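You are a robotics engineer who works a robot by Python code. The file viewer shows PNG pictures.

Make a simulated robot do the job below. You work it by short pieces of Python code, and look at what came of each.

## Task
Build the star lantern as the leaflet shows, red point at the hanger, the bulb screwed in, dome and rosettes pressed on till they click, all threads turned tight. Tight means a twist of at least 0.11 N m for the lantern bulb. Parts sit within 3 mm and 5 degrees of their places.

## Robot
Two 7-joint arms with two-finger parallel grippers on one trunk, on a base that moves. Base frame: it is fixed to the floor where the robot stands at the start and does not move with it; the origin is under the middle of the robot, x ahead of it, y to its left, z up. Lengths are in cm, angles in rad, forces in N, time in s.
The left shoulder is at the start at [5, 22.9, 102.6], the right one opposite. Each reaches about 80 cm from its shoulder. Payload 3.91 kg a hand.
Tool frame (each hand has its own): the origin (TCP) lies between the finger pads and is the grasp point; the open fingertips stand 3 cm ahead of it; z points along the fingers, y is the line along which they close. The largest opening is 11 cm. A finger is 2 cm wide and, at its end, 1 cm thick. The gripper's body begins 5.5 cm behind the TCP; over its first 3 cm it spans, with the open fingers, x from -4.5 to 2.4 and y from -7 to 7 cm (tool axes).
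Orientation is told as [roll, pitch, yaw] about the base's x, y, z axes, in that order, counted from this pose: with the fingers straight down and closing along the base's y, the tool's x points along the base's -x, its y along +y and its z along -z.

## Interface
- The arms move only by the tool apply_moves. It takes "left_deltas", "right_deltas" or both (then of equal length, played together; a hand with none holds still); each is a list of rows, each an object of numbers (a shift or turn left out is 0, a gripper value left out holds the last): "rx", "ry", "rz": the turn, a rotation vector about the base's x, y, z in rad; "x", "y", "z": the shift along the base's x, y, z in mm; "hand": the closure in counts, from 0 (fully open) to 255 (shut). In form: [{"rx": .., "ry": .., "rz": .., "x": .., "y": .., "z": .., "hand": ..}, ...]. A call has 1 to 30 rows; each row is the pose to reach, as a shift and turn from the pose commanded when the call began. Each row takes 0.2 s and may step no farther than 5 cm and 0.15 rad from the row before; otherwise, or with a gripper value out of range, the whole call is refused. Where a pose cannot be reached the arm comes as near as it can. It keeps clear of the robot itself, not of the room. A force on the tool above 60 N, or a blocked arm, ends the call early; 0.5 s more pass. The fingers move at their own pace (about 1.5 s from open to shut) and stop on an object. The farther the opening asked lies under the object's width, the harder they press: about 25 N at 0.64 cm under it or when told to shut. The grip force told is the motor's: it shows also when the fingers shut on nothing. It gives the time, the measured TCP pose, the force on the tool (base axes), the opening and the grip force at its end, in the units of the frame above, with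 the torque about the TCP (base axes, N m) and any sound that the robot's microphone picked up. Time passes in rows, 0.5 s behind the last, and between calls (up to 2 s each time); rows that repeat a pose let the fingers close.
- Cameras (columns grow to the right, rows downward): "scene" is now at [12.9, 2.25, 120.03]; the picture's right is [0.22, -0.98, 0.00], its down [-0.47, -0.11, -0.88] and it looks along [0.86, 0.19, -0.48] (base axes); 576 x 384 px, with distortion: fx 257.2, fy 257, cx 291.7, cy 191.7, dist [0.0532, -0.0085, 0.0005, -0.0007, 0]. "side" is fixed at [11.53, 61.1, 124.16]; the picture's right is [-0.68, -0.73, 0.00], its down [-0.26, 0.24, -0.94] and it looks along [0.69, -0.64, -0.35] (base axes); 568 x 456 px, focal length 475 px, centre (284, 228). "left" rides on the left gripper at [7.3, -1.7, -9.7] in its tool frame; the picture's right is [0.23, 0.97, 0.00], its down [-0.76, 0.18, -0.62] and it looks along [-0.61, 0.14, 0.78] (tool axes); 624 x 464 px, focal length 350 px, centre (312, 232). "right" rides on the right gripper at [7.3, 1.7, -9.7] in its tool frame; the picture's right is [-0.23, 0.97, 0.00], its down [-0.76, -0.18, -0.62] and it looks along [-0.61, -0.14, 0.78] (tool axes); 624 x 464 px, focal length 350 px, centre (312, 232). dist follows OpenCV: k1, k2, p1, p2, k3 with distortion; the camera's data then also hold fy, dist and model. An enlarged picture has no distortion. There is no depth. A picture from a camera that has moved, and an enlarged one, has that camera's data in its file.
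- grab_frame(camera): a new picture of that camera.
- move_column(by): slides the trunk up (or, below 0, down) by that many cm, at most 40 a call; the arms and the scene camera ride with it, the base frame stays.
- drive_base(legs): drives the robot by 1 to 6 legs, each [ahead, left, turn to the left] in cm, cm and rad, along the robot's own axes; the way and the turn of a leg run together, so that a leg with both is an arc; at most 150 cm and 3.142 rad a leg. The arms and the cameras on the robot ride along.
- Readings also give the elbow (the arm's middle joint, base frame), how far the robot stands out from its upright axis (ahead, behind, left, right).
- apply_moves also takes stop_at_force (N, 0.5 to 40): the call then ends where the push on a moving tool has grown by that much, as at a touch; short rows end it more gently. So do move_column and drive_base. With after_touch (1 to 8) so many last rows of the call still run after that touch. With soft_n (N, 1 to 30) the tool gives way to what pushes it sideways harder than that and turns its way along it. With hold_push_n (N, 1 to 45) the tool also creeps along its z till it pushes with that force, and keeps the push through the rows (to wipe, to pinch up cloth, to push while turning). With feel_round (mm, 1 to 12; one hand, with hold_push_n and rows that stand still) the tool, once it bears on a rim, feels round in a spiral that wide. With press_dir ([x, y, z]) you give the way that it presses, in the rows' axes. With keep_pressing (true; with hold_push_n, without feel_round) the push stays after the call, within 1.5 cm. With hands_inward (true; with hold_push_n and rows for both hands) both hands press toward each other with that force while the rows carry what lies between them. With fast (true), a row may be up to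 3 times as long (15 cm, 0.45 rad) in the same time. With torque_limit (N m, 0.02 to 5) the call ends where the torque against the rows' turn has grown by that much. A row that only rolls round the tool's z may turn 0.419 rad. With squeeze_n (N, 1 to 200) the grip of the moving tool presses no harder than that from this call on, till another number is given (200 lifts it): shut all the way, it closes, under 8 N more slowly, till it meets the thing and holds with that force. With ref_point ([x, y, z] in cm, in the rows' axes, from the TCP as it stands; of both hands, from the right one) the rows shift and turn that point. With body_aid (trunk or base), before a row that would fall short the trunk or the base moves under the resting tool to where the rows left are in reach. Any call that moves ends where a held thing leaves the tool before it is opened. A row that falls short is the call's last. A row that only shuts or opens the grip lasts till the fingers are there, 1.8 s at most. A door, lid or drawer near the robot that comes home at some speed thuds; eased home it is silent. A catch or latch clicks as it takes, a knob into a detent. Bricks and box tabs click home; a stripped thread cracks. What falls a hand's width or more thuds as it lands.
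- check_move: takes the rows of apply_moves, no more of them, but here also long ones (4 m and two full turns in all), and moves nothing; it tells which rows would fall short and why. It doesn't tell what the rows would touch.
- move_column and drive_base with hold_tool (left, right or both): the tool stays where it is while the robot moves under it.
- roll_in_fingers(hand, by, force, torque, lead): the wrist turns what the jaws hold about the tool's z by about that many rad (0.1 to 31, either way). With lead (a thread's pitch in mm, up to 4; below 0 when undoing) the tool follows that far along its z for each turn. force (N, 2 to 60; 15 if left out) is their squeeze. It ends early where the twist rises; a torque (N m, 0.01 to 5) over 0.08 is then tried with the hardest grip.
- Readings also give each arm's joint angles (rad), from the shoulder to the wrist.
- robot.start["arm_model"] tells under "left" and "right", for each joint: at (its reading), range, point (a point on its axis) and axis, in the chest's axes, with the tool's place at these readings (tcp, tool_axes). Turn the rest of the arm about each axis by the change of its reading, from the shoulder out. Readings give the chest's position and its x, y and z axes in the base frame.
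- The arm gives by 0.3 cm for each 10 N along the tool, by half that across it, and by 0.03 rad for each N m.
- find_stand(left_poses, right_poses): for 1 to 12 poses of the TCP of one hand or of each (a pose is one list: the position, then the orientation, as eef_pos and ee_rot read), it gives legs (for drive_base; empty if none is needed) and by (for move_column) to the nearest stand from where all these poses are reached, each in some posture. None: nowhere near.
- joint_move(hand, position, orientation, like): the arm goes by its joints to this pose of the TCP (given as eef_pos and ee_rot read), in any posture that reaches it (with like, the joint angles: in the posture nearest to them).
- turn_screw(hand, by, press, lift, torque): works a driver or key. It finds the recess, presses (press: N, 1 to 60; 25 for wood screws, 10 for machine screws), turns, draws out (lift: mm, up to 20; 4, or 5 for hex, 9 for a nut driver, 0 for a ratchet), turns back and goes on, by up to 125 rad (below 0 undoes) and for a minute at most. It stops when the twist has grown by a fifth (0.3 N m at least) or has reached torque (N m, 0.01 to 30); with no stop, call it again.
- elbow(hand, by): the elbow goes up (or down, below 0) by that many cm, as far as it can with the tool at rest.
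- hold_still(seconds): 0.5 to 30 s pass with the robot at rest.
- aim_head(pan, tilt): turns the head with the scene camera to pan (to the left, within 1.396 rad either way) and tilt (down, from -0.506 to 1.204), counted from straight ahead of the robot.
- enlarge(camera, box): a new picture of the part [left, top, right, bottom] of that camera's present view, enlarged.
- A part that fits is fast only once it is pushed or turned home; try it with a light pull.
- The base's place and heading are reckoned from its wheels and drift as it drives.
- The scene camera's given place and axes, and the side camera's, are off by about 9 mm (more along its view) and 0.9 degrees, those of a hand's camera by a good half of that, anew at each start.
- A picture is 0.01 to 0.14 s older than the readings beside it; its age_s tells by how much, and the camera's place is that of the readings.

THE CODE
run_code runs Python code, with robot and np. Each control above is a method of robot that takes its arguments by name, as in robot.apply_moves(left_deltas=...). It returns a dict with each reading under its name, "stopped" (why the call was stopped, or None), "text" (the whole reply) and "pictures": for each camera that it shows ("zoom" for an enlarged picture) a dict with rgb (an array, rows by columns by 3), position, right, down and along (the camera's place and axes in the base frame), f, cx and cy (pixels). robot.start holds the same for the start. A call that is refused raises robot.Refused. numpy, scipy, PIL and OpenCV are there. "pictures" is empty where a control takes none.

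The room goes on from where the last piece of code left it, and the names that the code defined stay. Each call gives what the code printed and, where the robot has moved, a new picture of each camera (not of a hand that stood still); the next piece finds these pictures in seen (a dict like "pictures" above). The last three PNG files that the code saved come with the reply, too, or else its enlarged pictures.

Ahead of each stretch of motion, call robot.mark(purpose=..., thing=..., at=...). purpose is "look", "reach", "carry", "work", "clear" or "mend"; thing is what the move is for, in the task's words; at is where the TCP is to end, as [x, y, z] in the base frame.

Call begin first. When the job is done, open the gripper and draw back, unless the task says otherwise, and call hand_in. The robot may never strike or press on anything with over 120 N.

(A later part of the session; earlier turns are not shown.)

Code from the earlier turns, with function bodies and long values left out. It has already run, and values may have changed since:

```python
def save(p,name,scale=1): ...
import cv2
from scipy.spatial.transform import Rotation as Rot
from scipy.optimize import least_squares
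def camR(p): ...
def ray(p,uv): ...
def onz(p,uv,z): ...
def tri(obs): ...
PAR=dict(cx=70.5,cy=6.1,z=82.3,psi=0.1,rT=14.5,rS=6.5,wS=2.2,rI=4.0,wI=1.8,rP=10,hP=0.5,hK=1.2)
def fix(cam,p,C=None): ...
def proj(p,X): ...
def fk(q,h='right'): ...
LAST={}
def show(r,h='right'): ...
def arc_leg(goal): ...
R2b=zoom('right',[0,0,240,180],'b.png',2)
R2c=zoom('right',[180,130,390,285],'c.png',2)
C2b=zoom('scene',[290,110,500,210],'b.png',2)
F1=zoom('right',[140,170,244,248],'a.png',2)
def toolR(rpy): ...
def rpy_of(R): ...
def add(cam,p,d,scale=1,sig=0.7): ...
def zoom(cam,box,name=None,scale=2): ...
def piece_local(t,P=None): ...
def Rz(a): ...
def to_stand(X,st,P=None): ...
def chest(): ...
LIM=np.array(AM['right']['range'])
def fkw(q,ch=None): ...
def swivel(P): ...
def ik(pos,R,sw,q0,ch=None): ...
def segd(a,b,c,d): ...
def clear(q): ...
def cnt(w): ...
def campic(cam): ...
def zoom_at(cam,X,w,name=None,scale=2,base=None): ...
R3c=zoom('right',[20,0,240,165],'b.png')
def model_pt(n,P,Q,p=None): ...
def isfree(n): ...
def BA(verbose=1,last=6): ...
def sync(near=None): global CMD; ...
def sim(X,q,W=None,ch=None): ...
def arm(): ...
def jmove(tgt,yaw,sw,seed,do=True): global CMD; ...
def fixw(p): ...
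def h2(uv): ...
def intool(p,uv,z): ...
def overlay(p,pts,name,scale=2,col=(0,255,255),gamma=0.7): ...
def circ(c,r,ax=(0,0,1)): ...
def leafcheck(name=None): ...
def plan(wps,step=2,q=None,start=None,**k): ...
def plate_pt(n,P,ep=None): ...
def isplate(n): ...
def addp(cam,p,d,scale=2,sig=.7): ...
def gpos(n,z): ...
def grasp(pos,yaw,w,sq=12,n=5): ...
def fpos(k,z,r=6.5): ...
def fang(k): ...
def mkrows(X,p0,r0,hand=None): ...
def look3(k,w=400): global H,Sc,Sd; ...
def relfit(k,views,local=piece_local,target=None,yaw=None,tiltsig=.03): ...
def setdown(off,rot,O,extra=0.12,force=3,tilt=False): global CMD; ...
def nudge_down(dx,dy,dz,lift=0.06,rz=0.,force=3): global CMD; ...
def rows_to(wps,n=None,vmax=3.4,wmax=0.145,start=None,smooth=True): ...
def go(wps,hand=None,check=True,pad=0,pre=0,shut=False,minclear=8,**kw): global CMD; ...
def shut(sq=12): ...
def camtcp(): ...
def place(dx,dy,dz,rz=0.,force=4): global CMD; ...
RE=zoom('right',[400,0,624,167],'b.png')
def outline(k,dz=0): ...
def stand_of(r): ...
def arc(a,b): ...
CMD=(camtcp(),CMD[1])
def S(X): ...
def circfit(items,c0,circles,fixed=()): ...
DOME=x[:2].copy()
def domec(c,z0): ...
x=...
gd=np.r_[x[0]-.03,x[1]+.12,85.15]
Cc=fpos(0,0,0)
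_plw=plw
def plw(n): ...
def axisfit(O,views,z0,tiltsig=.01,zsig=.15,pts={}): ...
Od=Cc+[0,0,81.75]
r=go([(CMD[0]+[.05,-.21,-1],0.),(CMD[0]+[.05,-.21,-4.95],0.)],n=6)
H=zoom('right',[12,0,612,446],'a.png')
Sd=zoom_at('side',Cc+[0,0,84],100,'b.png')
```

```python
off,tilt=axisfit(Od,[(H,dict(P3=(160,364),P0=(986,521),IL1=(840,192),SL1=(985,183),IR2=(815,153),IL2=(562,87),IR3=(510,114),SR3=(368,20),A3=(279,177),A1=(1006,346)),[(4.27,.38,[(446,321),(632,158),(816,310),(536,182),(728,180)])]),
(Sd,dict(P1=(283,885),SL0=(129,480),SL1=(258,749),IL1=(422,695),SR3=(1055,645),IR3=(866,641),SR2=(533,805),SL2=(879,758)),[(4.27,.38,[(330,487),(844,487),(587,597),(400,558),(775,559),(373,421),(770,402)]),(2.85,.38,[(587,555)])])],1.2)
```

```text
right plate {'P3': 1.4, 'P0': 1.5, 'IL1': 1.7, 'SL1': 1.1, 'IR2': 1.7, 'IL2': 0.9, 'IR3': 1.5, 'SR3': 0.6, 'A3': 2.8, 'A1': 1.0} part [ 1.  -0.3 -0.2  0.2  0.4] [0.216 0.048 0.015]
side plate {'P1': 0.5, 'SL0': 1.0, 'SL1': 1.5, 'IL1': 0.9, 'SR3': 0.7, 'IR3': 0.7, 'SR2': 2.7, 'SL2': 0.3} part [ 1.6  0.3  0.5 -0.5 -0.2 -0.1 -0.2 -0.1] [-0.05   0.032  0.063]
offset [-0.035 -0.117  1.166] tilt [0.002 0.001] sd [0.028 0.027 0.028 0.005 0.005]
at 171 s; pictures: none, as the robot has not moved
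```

```python
robot.mark(purpose='work',thing='dome',at=(Cc+[0,0,87]).tolist())
def press(dx,dy,zs,force=25):
    global CMD
    t0=camtcp()
    rows=[dict(x=dx*10*min(1,.7*(i+1)),y=dy*10*min(1,.7*(i+1)),z=float(-z*10)) for i,z in enumerate(zs)]
    r=robot.apply_moves(right_deltas=rows,stop_at_force=force);show(r)
    CMD=(camtcp() if r['stopped'] else CMD[0]+[dx,dy,-zs[-1]],CMD[1]);print('moved',camtcp()-t0);return r
r=press(.03,.09,[.1,.3,.5,.7,.9,1.1,1.3,1.5,1.7])
print(r['text'][-400:])
H=zoom('right',[12,0,612,446],'a.png');Sd=zoom_at('side',Cc+[0,0,84],100);overlay(Sd,domec(Cc,81.75),'b.png')
```

```text
t 172.6 stopped None | pos [70.73, 7.8, 87.01] rot [0.0, 0.0, 0.001] F [-0.5, -4.3, 15.2] T [-0.08, -0.02, 0.02] open 5.61 grip 25.3
   q [1.337, 1.859, -2.15, 2.281, -2.114, 0.941, -1.143] elbow [79.2, -14.17, 124.29] base [26.64, -3.98, 1.414] chest [26.84, -3.93, 123.87]
   >> right joints allow a turn about the tool's z of: [4.363, -1.92]
   >> heard: snap
   >> stops so far: 2
moved [ 0.088  0.115 -1.087]
 [79.2, -14.17, 124.29]
right joints allow a turn about the tool's z of: [4.363, -1.92]
trunk travel left (down, up): [-45.8, 4.5]
robot x, y, heading: [26.64, -3.98, 1.414]
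stands out: [43.8, 29.5, 47.2, 59.5]
chest position: [26.84, -3.93, 123.87]
chest axes: [[0.1539, 0.9881, 0.001], [-0.9881, 0.1539, -0.0012], [-0.0013, -0.0008, 1.0]]
head pan, tilt: [-1.134, 0.878]
heard: snap
stops so far: 2
at 173 s; pictures: scene, right, side, a.png, b.png
```

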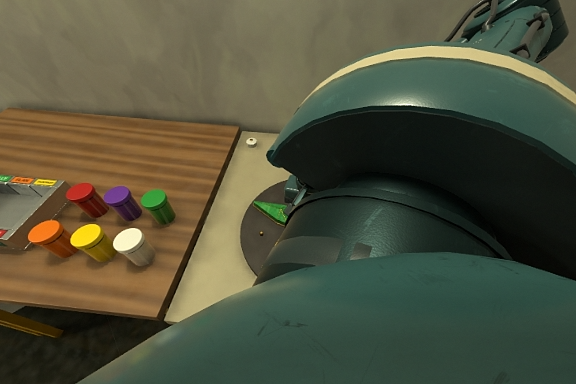

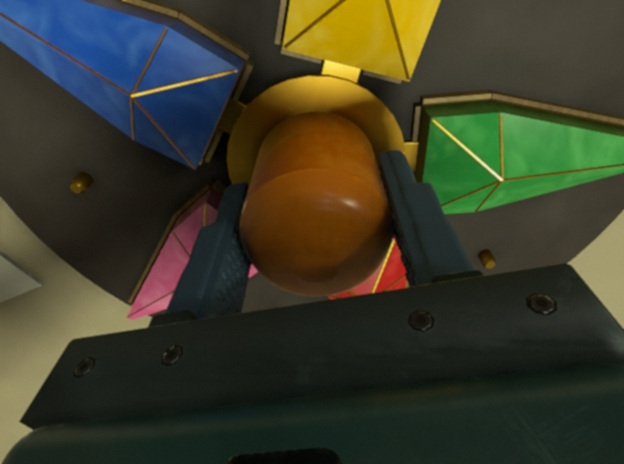

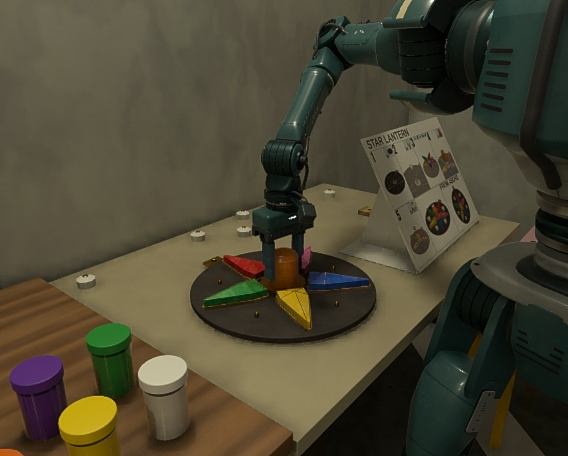

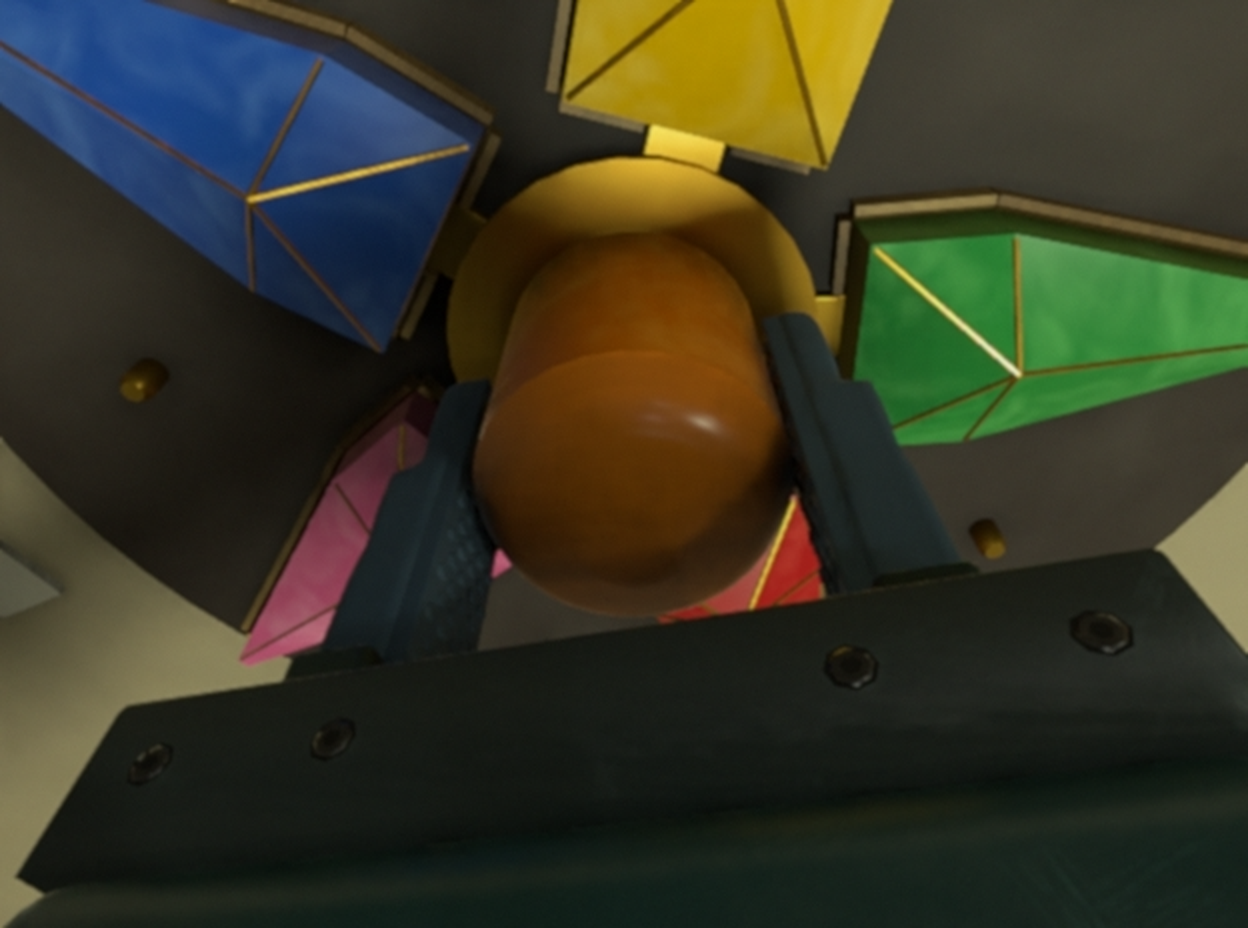

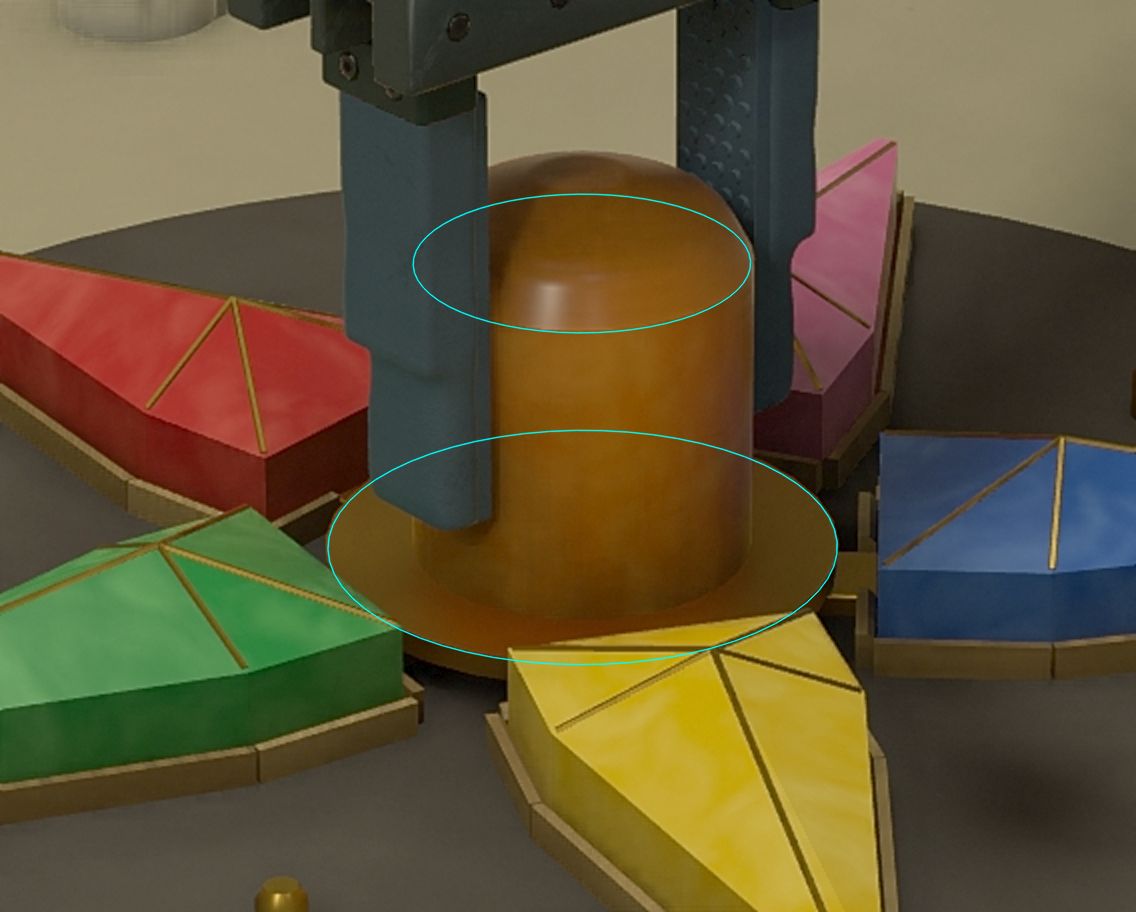

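```python
def pull(target=3.,k=.036):
    global CMD
    F=np.array(LAST['right_contact_force']); dz=(F[2]+target)*k; dx,dy=F[:2]*.015
    r=robot.apply_moves(right_deltas=[dict(x=dx*10,y=dy*10,z=dz*7)]+[dict(x=dx*10,y=dy*10,z=dz*10)]*2);show(r);CMD=(CMD[0]+[dx,dy,dz],CMD[1]);return r
r=pull()
```

```text
t 173.3 stopped None | pos [70.75, 7.8, 87.01] rot [0.0, 0.001, 0.001] F [-2.1, -0.7, -4.7] T [0.07, -0.12, -0.06] open 5.61 grip 24.8
   q [1.333, 1.862, -2.147, 2.286, -2.115, 0.942, -1.141] elbow [78.89, -14.46, 124.69] base [26.63, -3.97, 1.416] chest [26.94, -3.9, 123.74]
   >> right joints allow a turn about the tool's z of: [4.363, -1.92]
   >> stops so far: 2
at 173 s; pictures: scene, side
```

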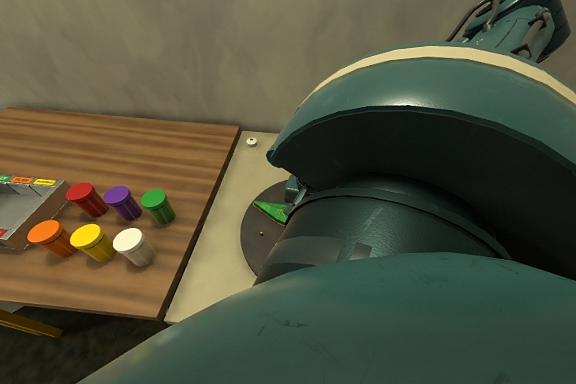

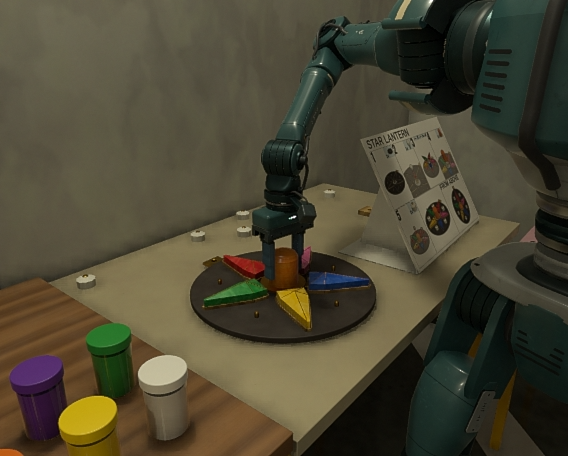

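```python
robot.mark(purpose='clear',thing='dome',at=(Cc+[0,0,93]).tolist())
r=robot.apply_moves(right_deltas=[dict(z=-1.3,x=-.3),dict(z=-1.3,x=-.3,hand=cnt(6.9))]);show(r);CMD=(CMD[0]+[-.03,0,-.13],CMD[1])
import os
fs=sorted(f for f in os.listdir('.') if 'zoom' in f);print(fs[:12])
def rpos(n,z): return S([PAR[n+'x'],PAR[n+'y'],z])
RB=zoom_at('side',rpos('rb',81),40,'a.png')
zoom('side',[440,180,485,228],'b.png');
```

```text
t 174.1 stopped None | pos [70.69, 8.03, 86.99] rot [0.0, 0.0, 0.001] F [0.1, -0.3, -0.1] T [0.0, 0.01, 0.01] open 6.91 grip 0.0
   q [1.333, 1.855, -2.147, 2.279, -2.114, 0.941, -1.14] elbow [78.98, -14.62, 124.32] base [26.64, -3.97, 1.416] chest [26.94, -3.92, 123.77]
   >> right joints allow a turn about the tool's z of: [4.363, -1.92]
   >> stops so far: 2
[]
at 174 s; pictures: scene, right, side, a.png, b.png
```

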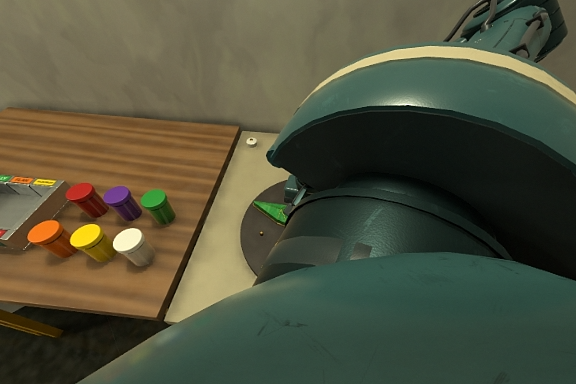

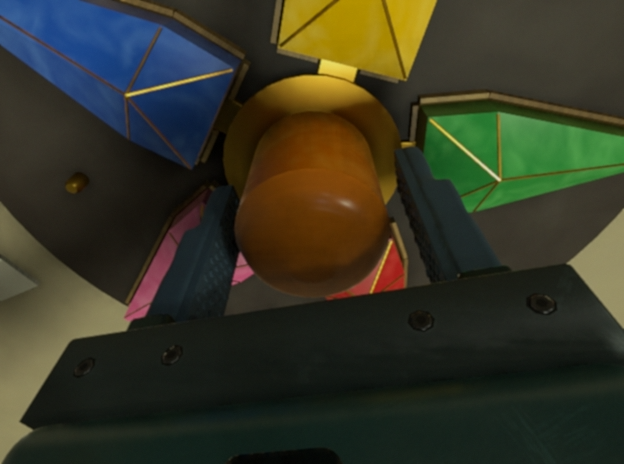

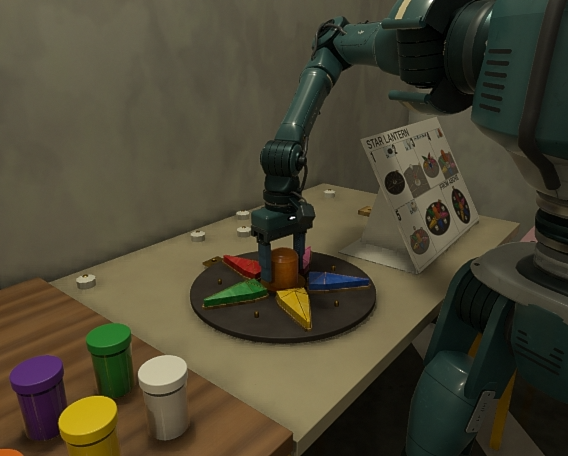

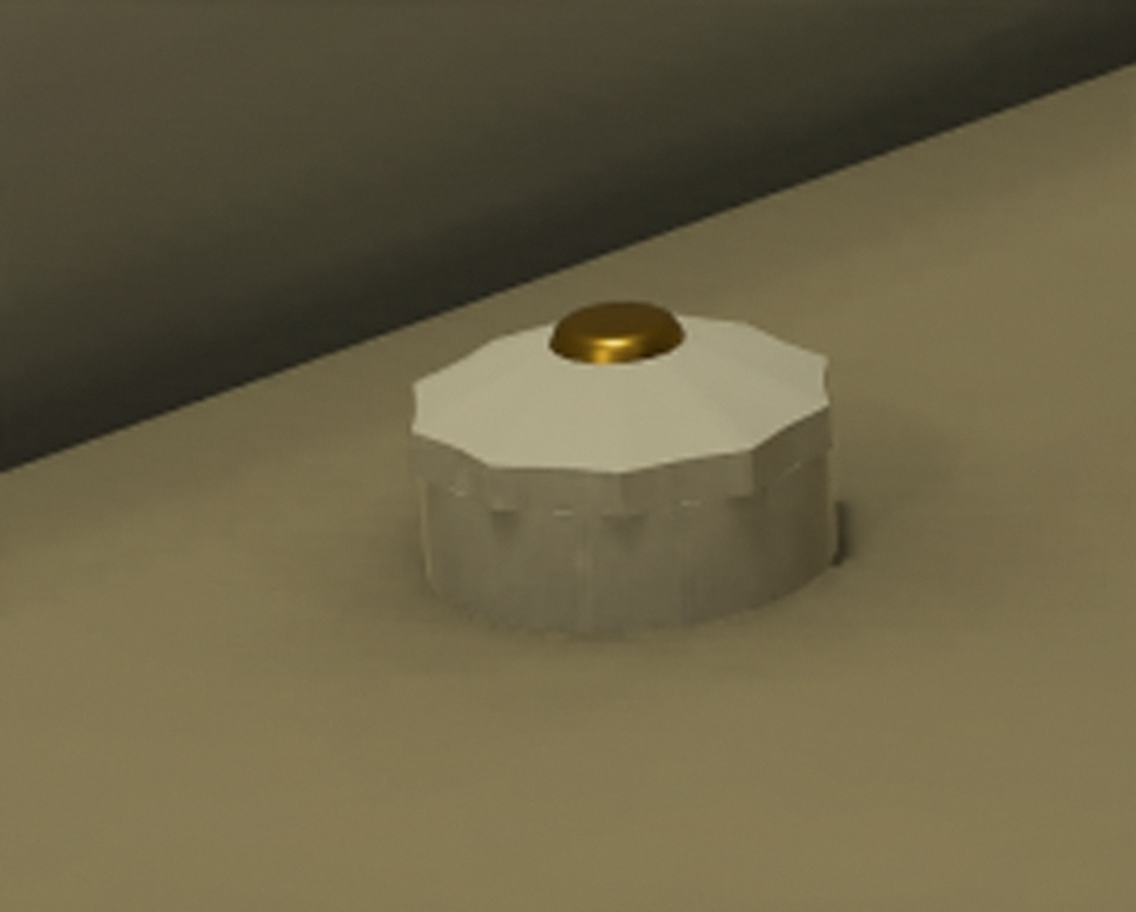

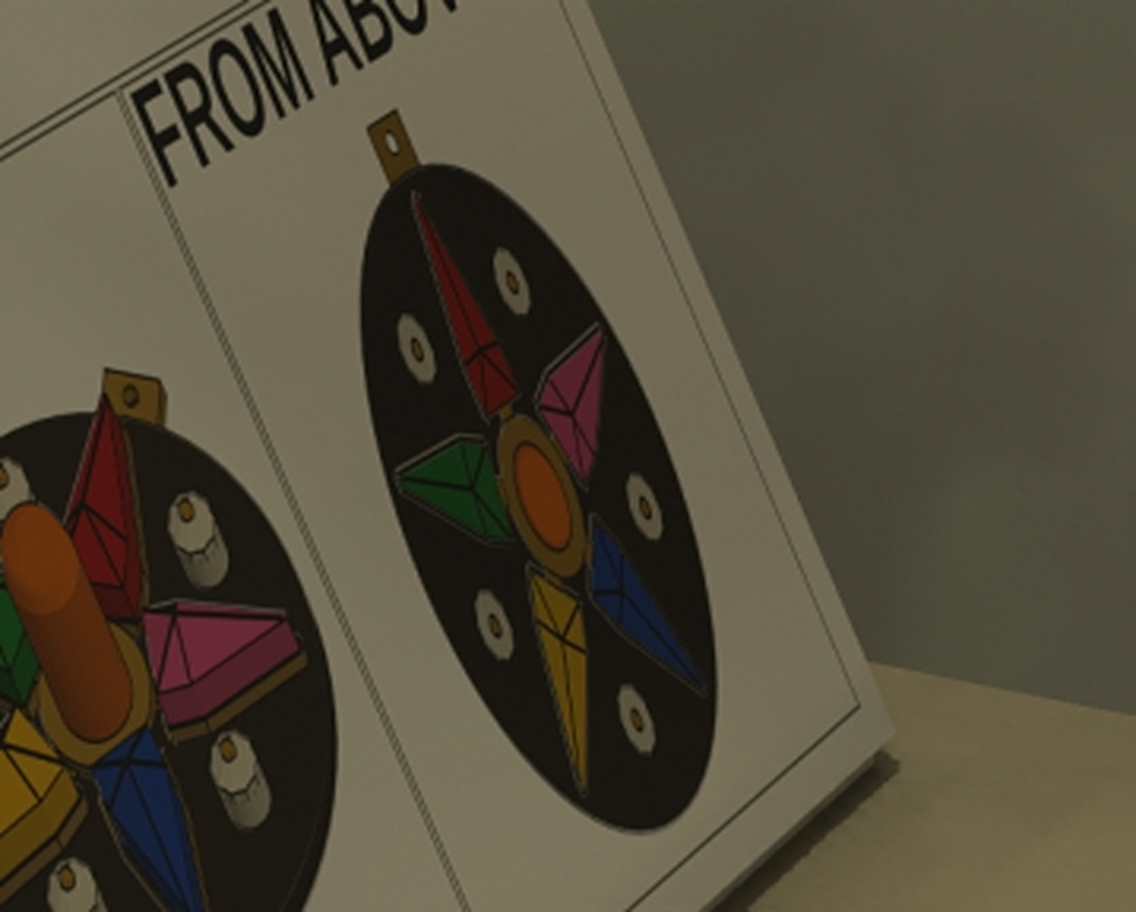

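```python
Lz=zoom('side',[440,180,485,228])
src=np.array([[12.2*np.cos(np.pi/5+k*2*np.pi/5),12.2*np.sin(np.pi/5+k*2*np.pi/5)] for k in range(5)],np.float32)
dst=h2([(417,349),(494,625),(636,719),(645,507),(512,281)]).astype(np.float32)
Hm,_=cv2.findHomography(src,dst)
from scipy.ndimage import map_coordinates
th=np.linspace(0,2*np.pi,360,endpoint=False);gray=Lz['rgb'].astype(float).mean(2)
for c in src:
    z=0
    for r_ in(1.65,1.75,1.85,1.95):
        uv=cv2.perspectiveTransform((c+r_*np.c_[np.cos(th),np.sin(th)])[None],Hm)[0];z+=(map_coordinates(gray,[uv[:,1],uv[:,0]],order=1)*np.exp(10j*th)).mean()
    print('leaflet corner deg from hanger %.1f amp %.1f'%(np.degrees(np.angle(z))/10,abs(z)))
F1['cam']='right';zt=PAR['zt']
c=rpos('rb',0)
for p,pk in[(F1,[(771,276),(836,293),(881,336),(890,391),(861,432),(804,446),(740,428),(695,385),(685,332),(712,290)]),(RB,[(412,430),(490,466),(621,473),(751,450),(829,405),(827,358),(746,322),(492,340),(413,383)])]:
    X=np.array([onz(fixw(p),h2(uv),zt+1.45) for uv in pk]);m=X.mean(0) if len(pk)==10 else c;d=X-m
    print(m-c,np.linalg.norm(d[:,:2],axis=1).round(2),(np.degrees(np.arctan2(d[:,1],d[:,0]))%36).round(0))
x=circfit([(RB,'b',[(430,580),(480,615),(600,635),(720,618),(800,585),(837,545)])],c,dict(b=(1.8,zt)),fixed=('bz',));print(c)
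def phase(p,c,z):
    q=fixw(p);g=p['rgb'].astype(float).mean(2);s=0
    for r_ in(1.72,1.8,1.88):
        uv=proj(q,np.c_[c[0]+r_*np.cos(th),c[1]+r_*np.sin(th),np.full(360,z)]);s+=(map_coordinates(g,[uv[:,1],uv[:,0]],order=1,mode='nearest')*np.exp(10j*th)).mean()
    return round(float(np.degrees(np.angle(s))/10%36),1),round(float(abs(s)),1)
C2b['cam']='scene'
for n,ps in dict(ra=[R2c],rb=[F1,R2c,C2b],rc=[R2b,R3c,C2b],rd=[R2b,C2b],re=[RE,C2b]).items():
    zs=zoom_at('side',rpos(n,81),60);print(n,rpos(n,0),[phase(p,rpos(n,0),zt+1.45) for p in ps+[zs]])
```

```text
leaflet corner deg from hanger -0.3 amp 6.9
leaflet corner deg from hanger -0.1 amp 7.9
leaflet corner deg from hanger 0.2 amp 8.5
leaflet corner deg from hanger 0.2 amp 6.5
leaflet corner deg from hanger 0.4 amp 6.3
[ 0.096  0.034 81.404] [1.84 1.88 1.89 1.87 1.88 1.87 1.88 1.88 1.86 1.88] [4. 4. 5. 4. 4. 4. 3. 4. 4. 4.]
[0. 0. 0.] [1.85 1.88 1.89 1.9  1.87 1.85 1.87 1.83 1.84] [5. 5. 5. 4. 4. 3. 5. 5. 5.]
c [104.539   5.925] {'b': [1.74, 79.95]} rms mm 0.12
[104.669   5.859   0.   ]
ra [98.528 35.253  0.   ] [(16.7, 16.5), (14.8, 16.1)]
rb [104.669   5.859   0.   ] [(3.4, 17.3), (3.7, 16.9), (3.6, 28.6), (4.1, 13.6)]
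rc [99.579 -4.37   0.   ] [(5.4, 11.5), (4.9, 16.7), (5.7, 29.6), (5.7, 12.6)]
rd [109.984 -11.779   0.   ] [(26.2, 12.2), (27.2, 30.7), (26.6, 16.3)]
re [108.394 -44.701   0.   ] [(8.8, 4.6), (8.4, 23.1), (6.3, 6.3)]
at 174 s; pictures: 429_zoom.png, 431_zoom.png, 433_zoom.png
```

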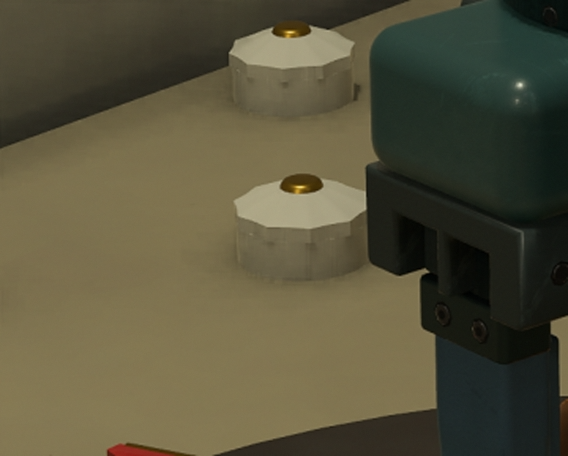

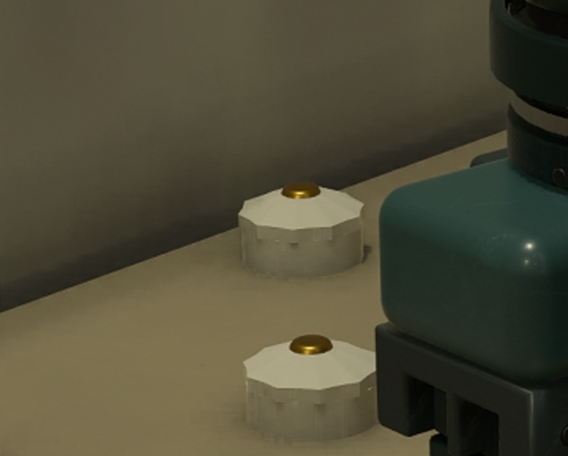

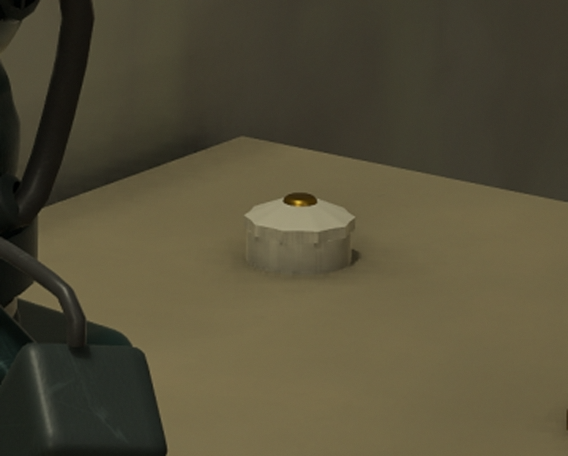

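```python
import inspect
for c in ['scene','side','right']:
    p=robot.grab_frame(camera=c)['pictures'][c]; save(p,'now_'+c+'.png',2)
```

```text
(wps, hand=None, check=True, pad=0, pre=0, shut=False, minclear=8, **kw)
at 174 s; pictures: now_scene.png, now_side.png, now_right.png
```

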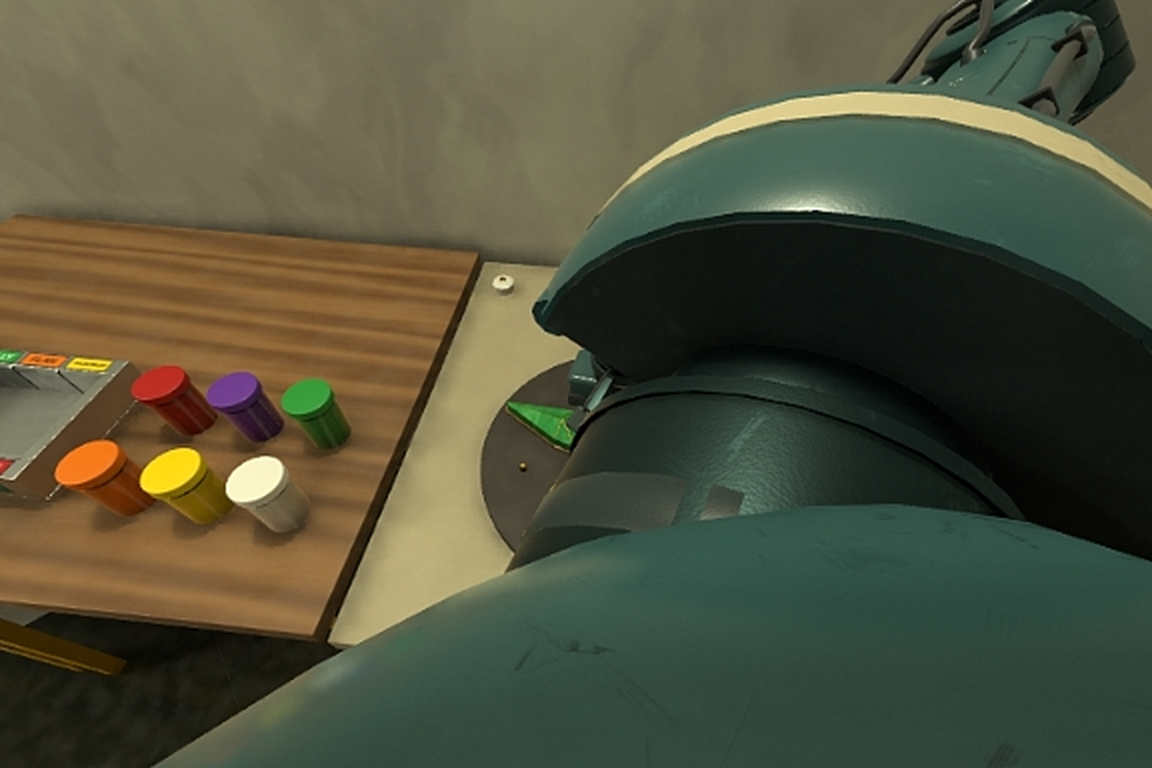

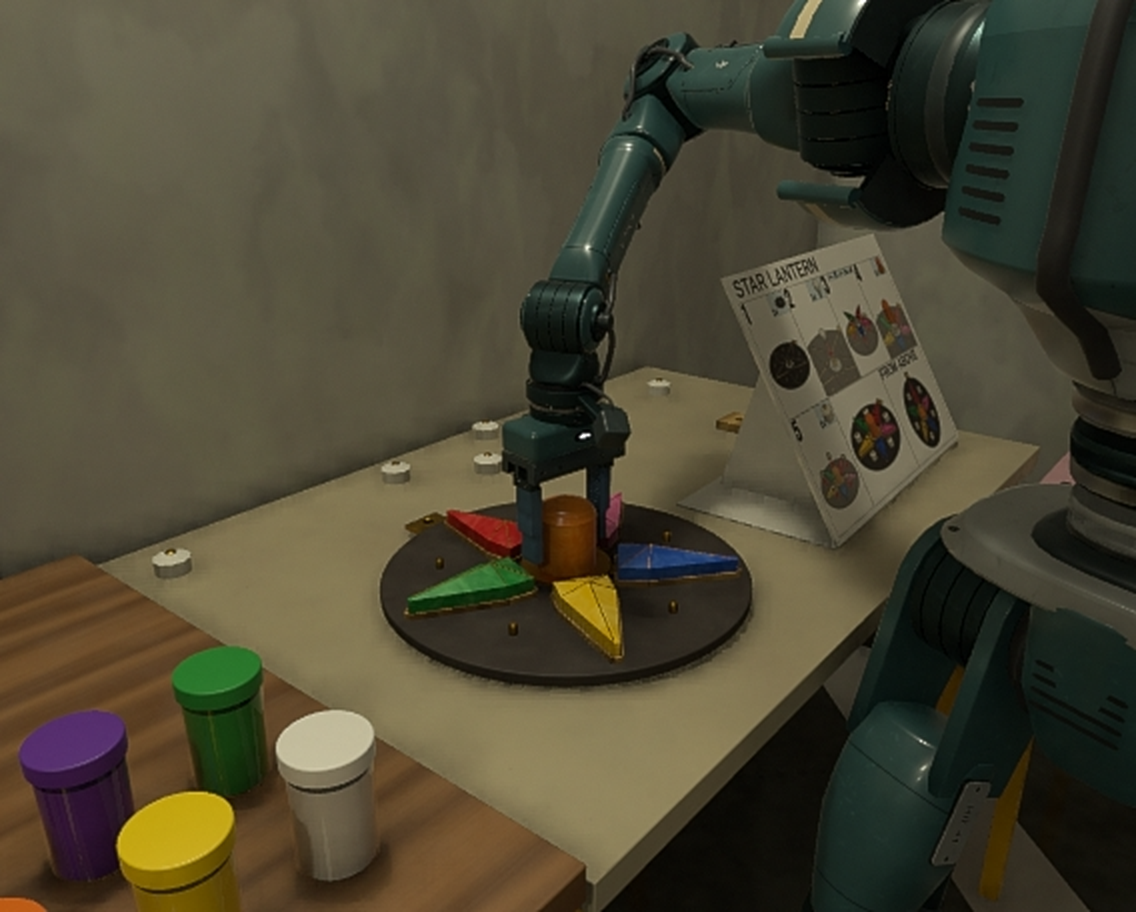

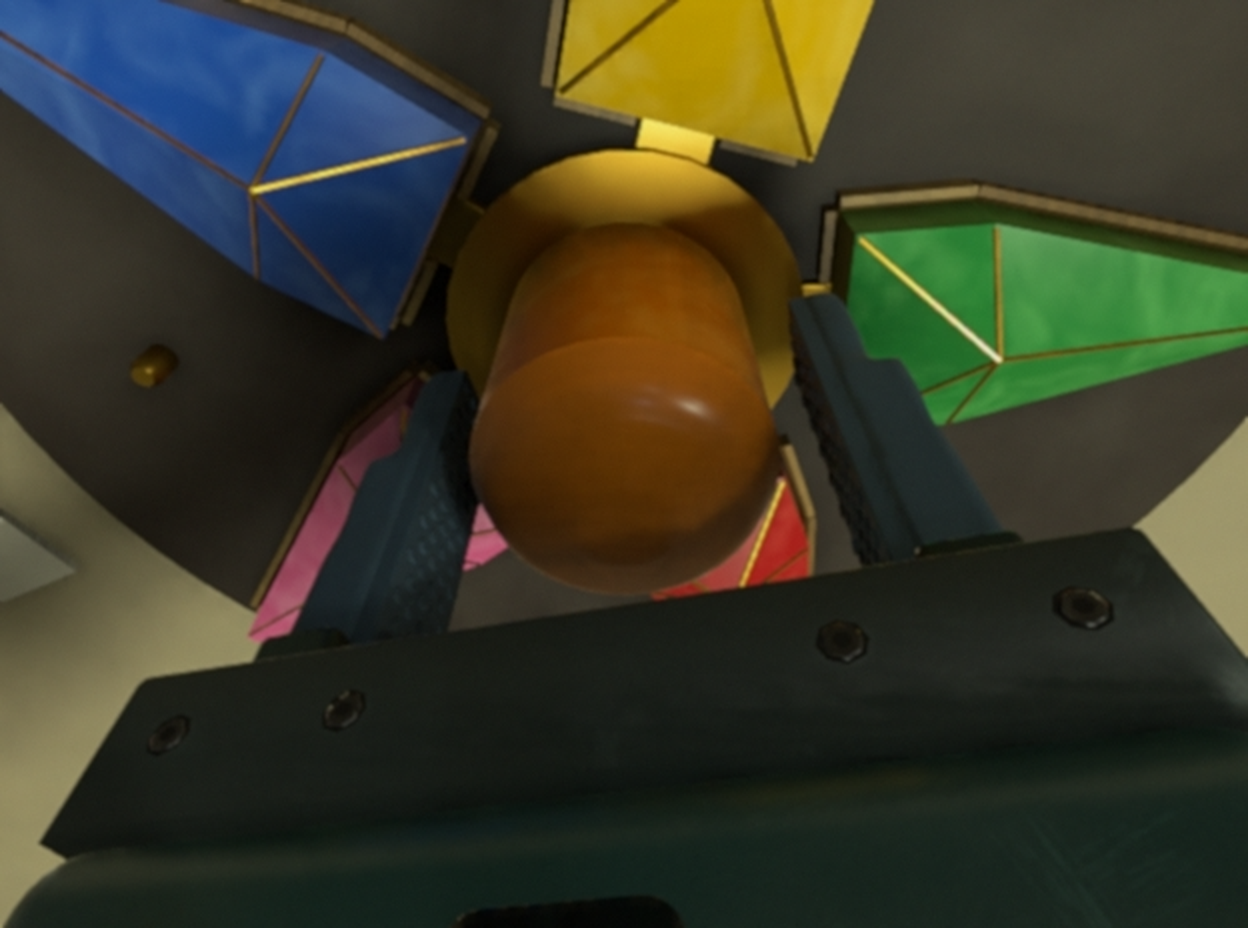

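```python
def gtcp(c,zb,pitch,yaw,tipgap=.35):
    """TCP for a rosette with its bottom at zb, gripped near the fingertips"""
    R=toolR([0,pitch,yaw]); z=R[:,2]
    tipz=zb+tipgap+abs(np.sin(pitch))*1.0
    s=(zb+1.0-tipz)/np.cos(pitch)       # from the tip centre back to the height of the rosette's middle
    return np.array([c[0],c[1],zb+1.0])-z*(3-s)
c=rpos('rc',80);print(c, gtcp(c,79.95,0,.096))
W=[([70.68,7.85,92.6],0.),([75,6.3,94.5],.01),([95,-2.5,91],.08),([c[0],c[1],86.3],.096)]
q=plan(W)
P1=plw('P1');print(P1)
q2=plan([([c[0],c[1],87],.096),([90,8,91],.12),([75,19,91],.15),([P1[0],P1[1],86.6],.164)],q=q,start=(np.array([c[0],c[1],83.3]),np.array([0,0,.096])))
for n,yaw in[('ra',np.radians(16)),('ra',np.radians(52)),('rb',np.radians(4)),('rd',np.radians(-9.3))]:
    for pt in(0,-.15,-.2,-.25,-.3):
        t=gtcp(rpos(n,80),79.95,pt,yaw);qq,e,P=ik(t,toolR([0,pt,yaw]),.9,q)
        print(n,round(yaw,2),pt,t.round(1),'err %.2f'%e,qq.round(2),'sw-dist %.1f'%np.linalg.norm(P[5]-P[1]))
print(LIM)
```

```text
[99.579 -4.37  80.   ] [99.579 -4.37  83.3  ]
1 [70.7  7.8 88.6  0. ] [ 1.34  1.91 -2.1   2.32 -2.08  1.   -1.18] 0.000 [ 78. -16. 125.] sw 1.12 [18.3 14.6 22.5]
3 [72.4  7.2 93.   0. ] [ 1.35  2.05 -1.93  2.36 -1.92  1.12 -1.35] 0.000 [ 76. -19. 126.] sw 1.22 [19.1 15.3 21.8]
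5 [77.7  5.1 94.   0. ] [ 1.35  2.15 -1.87  2.23 -1.78  1.12 -1.63] 0.000 [ 75. -22. 127.] sw 1.22 [19.9 15.4 20.4]
7 [83.4  2.6 93.   0. ] [ 1.36  2.17 -1.89  2.04 -1.69  1.07 -1.89] 0.000 [ 74. -22. 127.] sw 1.18 [20.  15.3 20.5]
9 [89.1  0.1 92.   0.1] [ 1.38  2.15 -1.92  1.81 -1.59  1.05 -2.14] 0.000 [ 75. -22. 126.] sw 1.15 [19.4 15.9 22.3]
11 [94.6 -2.3 90.7  0.1] [ 1.44  2.09 -1.99  1.55 -1.48  1.04 -2.38] 0.000 [ 76. -20. 125.] sw 1.12 [18.3 16.5 25.4]
13 [98.3 -3.8 87.6  0.1] [ 1.54  1.99 -2.16  1.3  -1.37  0.98 -2.57] 0.000 [ 77. -18. 123.] sw 1.04 [16.9 16.1 28.1]
15 [99.6 -4.4 86.3  0.1] [ 1.6   1.94 -2.26  1.2  -1.3   0.95 -2.64] 0.000 [ 78. -17. 122.] sw 0.99 [16.2 16.  29.1]
every row is in reach
[65.015 18.735 82.258]
1 [99.5 -4.2 85.   0.1] [ 1.63  1.91 -2.34  1.18 -1.27  0.91 -2.65] 0.000 [ 78. -16. 122.] sw 0.95 [16.  15.7 29.2]
3 [97.1 -1.1 88.1  0.1] [ 1.51  1.97 -2.12  1.38 -1.41  0.99 -2.47] 0.000 [ 78. -17. 123.] sw 1.06 [17.1 16.5 28.2]
5 [93.1  4.1 89.7  0.1] [ 1.46  1.96 -2.01  1.58 -1.53  1.03 -2.23] 0.000 [ 78. -17. 124.] sw 1.14 [17.7 17.  27.9]
7 [88.6  8.9 90.9  0.1] [ 1.45  1.91 -1.95  1.75 -1.62  1.08 -2.01] 0.000 [ 78. -16. 124.] sw 1.20 [17.8 17.4 28.6]
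9 [83.3 12.9 91.   0.1] [ 1.44  1.84 -1.94  1.89 -1.7   1.1  -1.77] 0.000 [ 79. -13. 124.] sw 1.24 [17.9 17.9 29.6]
11 [77.8 16.9 91.   0.1] [ 1.45  1.71 -1.94  2.   -1.77  1.12 -1.54] 0.000 [ 81. -10. 123.] sw 1.27 [18.4 19.1 32. ]
13 [72.  18.9 89.7  0.2] [ 1.42  1.58 -1.97  2.09 -1.87  1.1  -1.3 ] 0.000 [ 81.  -6. 123.] sw 1.26 [19.3 20.3 33.5]
15 [66.9 18.8 87.4  0.2] [ 1.37  1.47 -2.02  2.17 -2.    1.06 -1.07] 0.000 [ 81.  -3. 122.] sw 1.23 [20.1 21.3 33.8]
17 [65.  18.7 86.6  0.2] [ 1.34  1.41 -2.04  2.19 -2.05  1.05 -0.98] 0.000 [ 81.  -1. 121.] sw 1.22 [20.5 21.9 34.1]
ra 0.28 0 [98.5 35.3 83.3] err 2.81 [ 1.03  0.71 -0.12  0.13 -2.67  1.19 -2.72] sw-dist 61.1
ra 0.28 -0.15 [98.2 35.2 83.4] err 0.76 [ 1.02  0.69 -0.18  0.13 -2.69  1.11 -2.67] sw-dist 61.1
ra 0.28 -0.2 [98.  35.1 83.4] err 0.10 [ 1.02  0.69 -0.28  0.13 -2.62  1.08 -2.65] sw-dist 61.1
ra 0.28 -0.25 [97.9 35.1 83.5] err 0.00 [ 1.21  0.86 -2.01  0.44 -1.17  0.87 -2.42] sw-dist 60.4
ra 0.28 -0.3 [97.8 35.  83.5] err 0.00 [ 1.25  0.91 -2.05  0.58 -1.29  0.81 -2.28] sw-dist 59.6
ra 0.91 0 [98.5 35.3 83.3] err 2.81 [ 1.03  0.71 -0.12  0.13 -2.67  1.19 -3.35] sw-dist 61.1
ra 0.91 -0.15 [98.3 35.  83.4] err 0.65 [ 1.01  0.71 -0.08  0.13 -2.66  1.11 -3.38] sw-dist 61.1
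ra 0.91 -0.2 [98.2 34.9 83.4] err 0.00 [ 1.14  0.81 -1.94  0.22 -0.9   0.94 -3.33] sw-dist 61.1
ra 0.91 -0.25 [98.1 34.7 83.5] err 0.00 [ 1.2   0.93 -1.99  0.48 -0.98  0.8  -3.2 ] sw-dist 60.2
ra 0.91 -0.3 [98.  34.6 83.5] err 0.00 [ 1.23  0.99 -2.02  0.62 -1.04  0.71 -3.12] sw-dist 59.3
rb 0.07 0 [104.7   5.9  83.3] err 0.00 [ 0.31  1.4  -1.05  0.66 -1.04  1.01 -2.75] sw-dist 59.0
rb 0.07 -0.15 [104.3   5.8  83.4] err 0.00 [-0.52  1.47 -0.24  0.95 -1.26  0.79 -2.5 ] sw-dist 56.1
rb 0.07 -0.2 [104.2   5.8  83.4] err 0.25 [ 1.64  1.58 -2.57  1.04 -1.16  0.64 -2.44] sw-dist 54.9
rb 0.07 -0.25 [104.    5.8  83.5] err 0.18 [ 1.68  1.62 -2.57  1.1  -1.33  0.61 -2.32] sw-dist 54.1
rb 0.07 -0.3 [103.9   5.8  83.5] err 0.13 [ 1.71  1.65 -2.57  1.15 -1.49  0.59 -2.2 ] sw-dist 53.3
rd -0.16 0 [110.  -11.8  83.3] err 2.68 [ 2.61  1.99 -2.57  0.4  -1.72  1.16 -2.93] sw-dist 60.6
rd -0.16 -0.15 [109.6 -11.7  83.4] err 1.27 [ 2.38  2.01 -2.57  0.59 -1.61  1.01 -2.79] sw-dist 59.5
rd -0.16 -0.2 [109.5 -11.7  83.4] err 0.99 [ 2.29  2.01 -2.57  0.66 -1.58  0.94 -2.73] sw-dist 59.0
rd -0.16 -0.25 [109.4 -11.7  83.5] err 0.77 [ 2.2   2.01 -2.57  0.74 -1.56  0.86 -2.67] sw-dist 58.3
rd -0.16 -0.3 [109.2 -11.7  83.5] err 0.60 [ 2.11  2.01 -2.57  0.81 -1.56  0.79 -2.59] sw-dist 57.7
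[[-1.152  2.967]
 [-0.401  2.566]
 [-2.566  2.566]
 [ 0.035  2.513]
 [-2.862  2.862]
 [-2.007  2.007]
 [-3.002  3.002]]
at 174 s; pictures: scene, side
```

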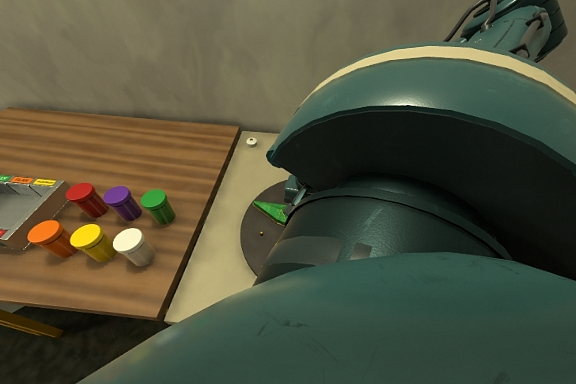

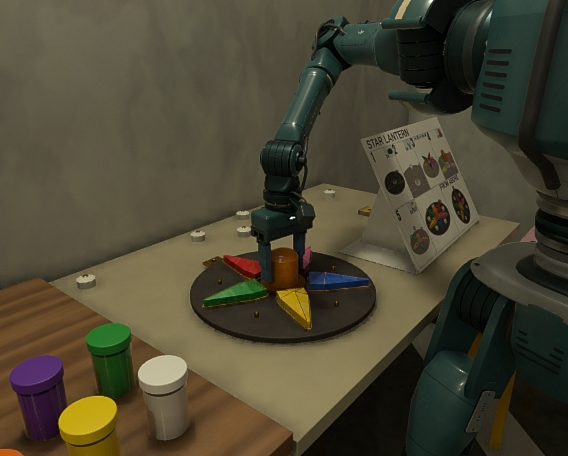

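```python
c=rpos('rc',80)
robot.mark(purpose='reach',thing='rosette',at=[float(c[0]),float(c[1]),83.3])
r=go([([70.68,7.85,93.0],0.),([75,6.5,94.5],.01),([95,-2.5,91],.08),([c[0],c[1]+.1,86.0],.096)],hand=[cnt(6.9)]*4+[cnt(5.6)])
a1=zoom_at('right',[c[0],c[1],82],260,'a1.png'); a2=zoom_at('side',[c[0],c[1],83],95,'a2.png')
```

```text
rows 15 sim clear [16.2 14.6 20.4] end q [ 1.6   1.93 -2.28  1.19 -1.29  0.94 -2.65]
t 177.6 stopped None | pos [99.48, -4.04, 85.92] rot [0.002, 0.0, 0.092] F [-0.3, -0.1, -0.3] T [0.0, 0.0, 0.03] open 5.63 grip 0.0
   q [1.597, 1.922, -2.279, 1.194, -1.288, 0.935, -2.635] elbow [78.13, -16.01, 122.14] base [26.63, -3.97, 1.416] chest [26.85, -3.93, 123.87]
   >> right joints allow a turn about the tool's z of: [5.76, -0.349]
   >> stops so far: 2
at 178 s; pictures: scene, right, side, a1.png, a2.png
```

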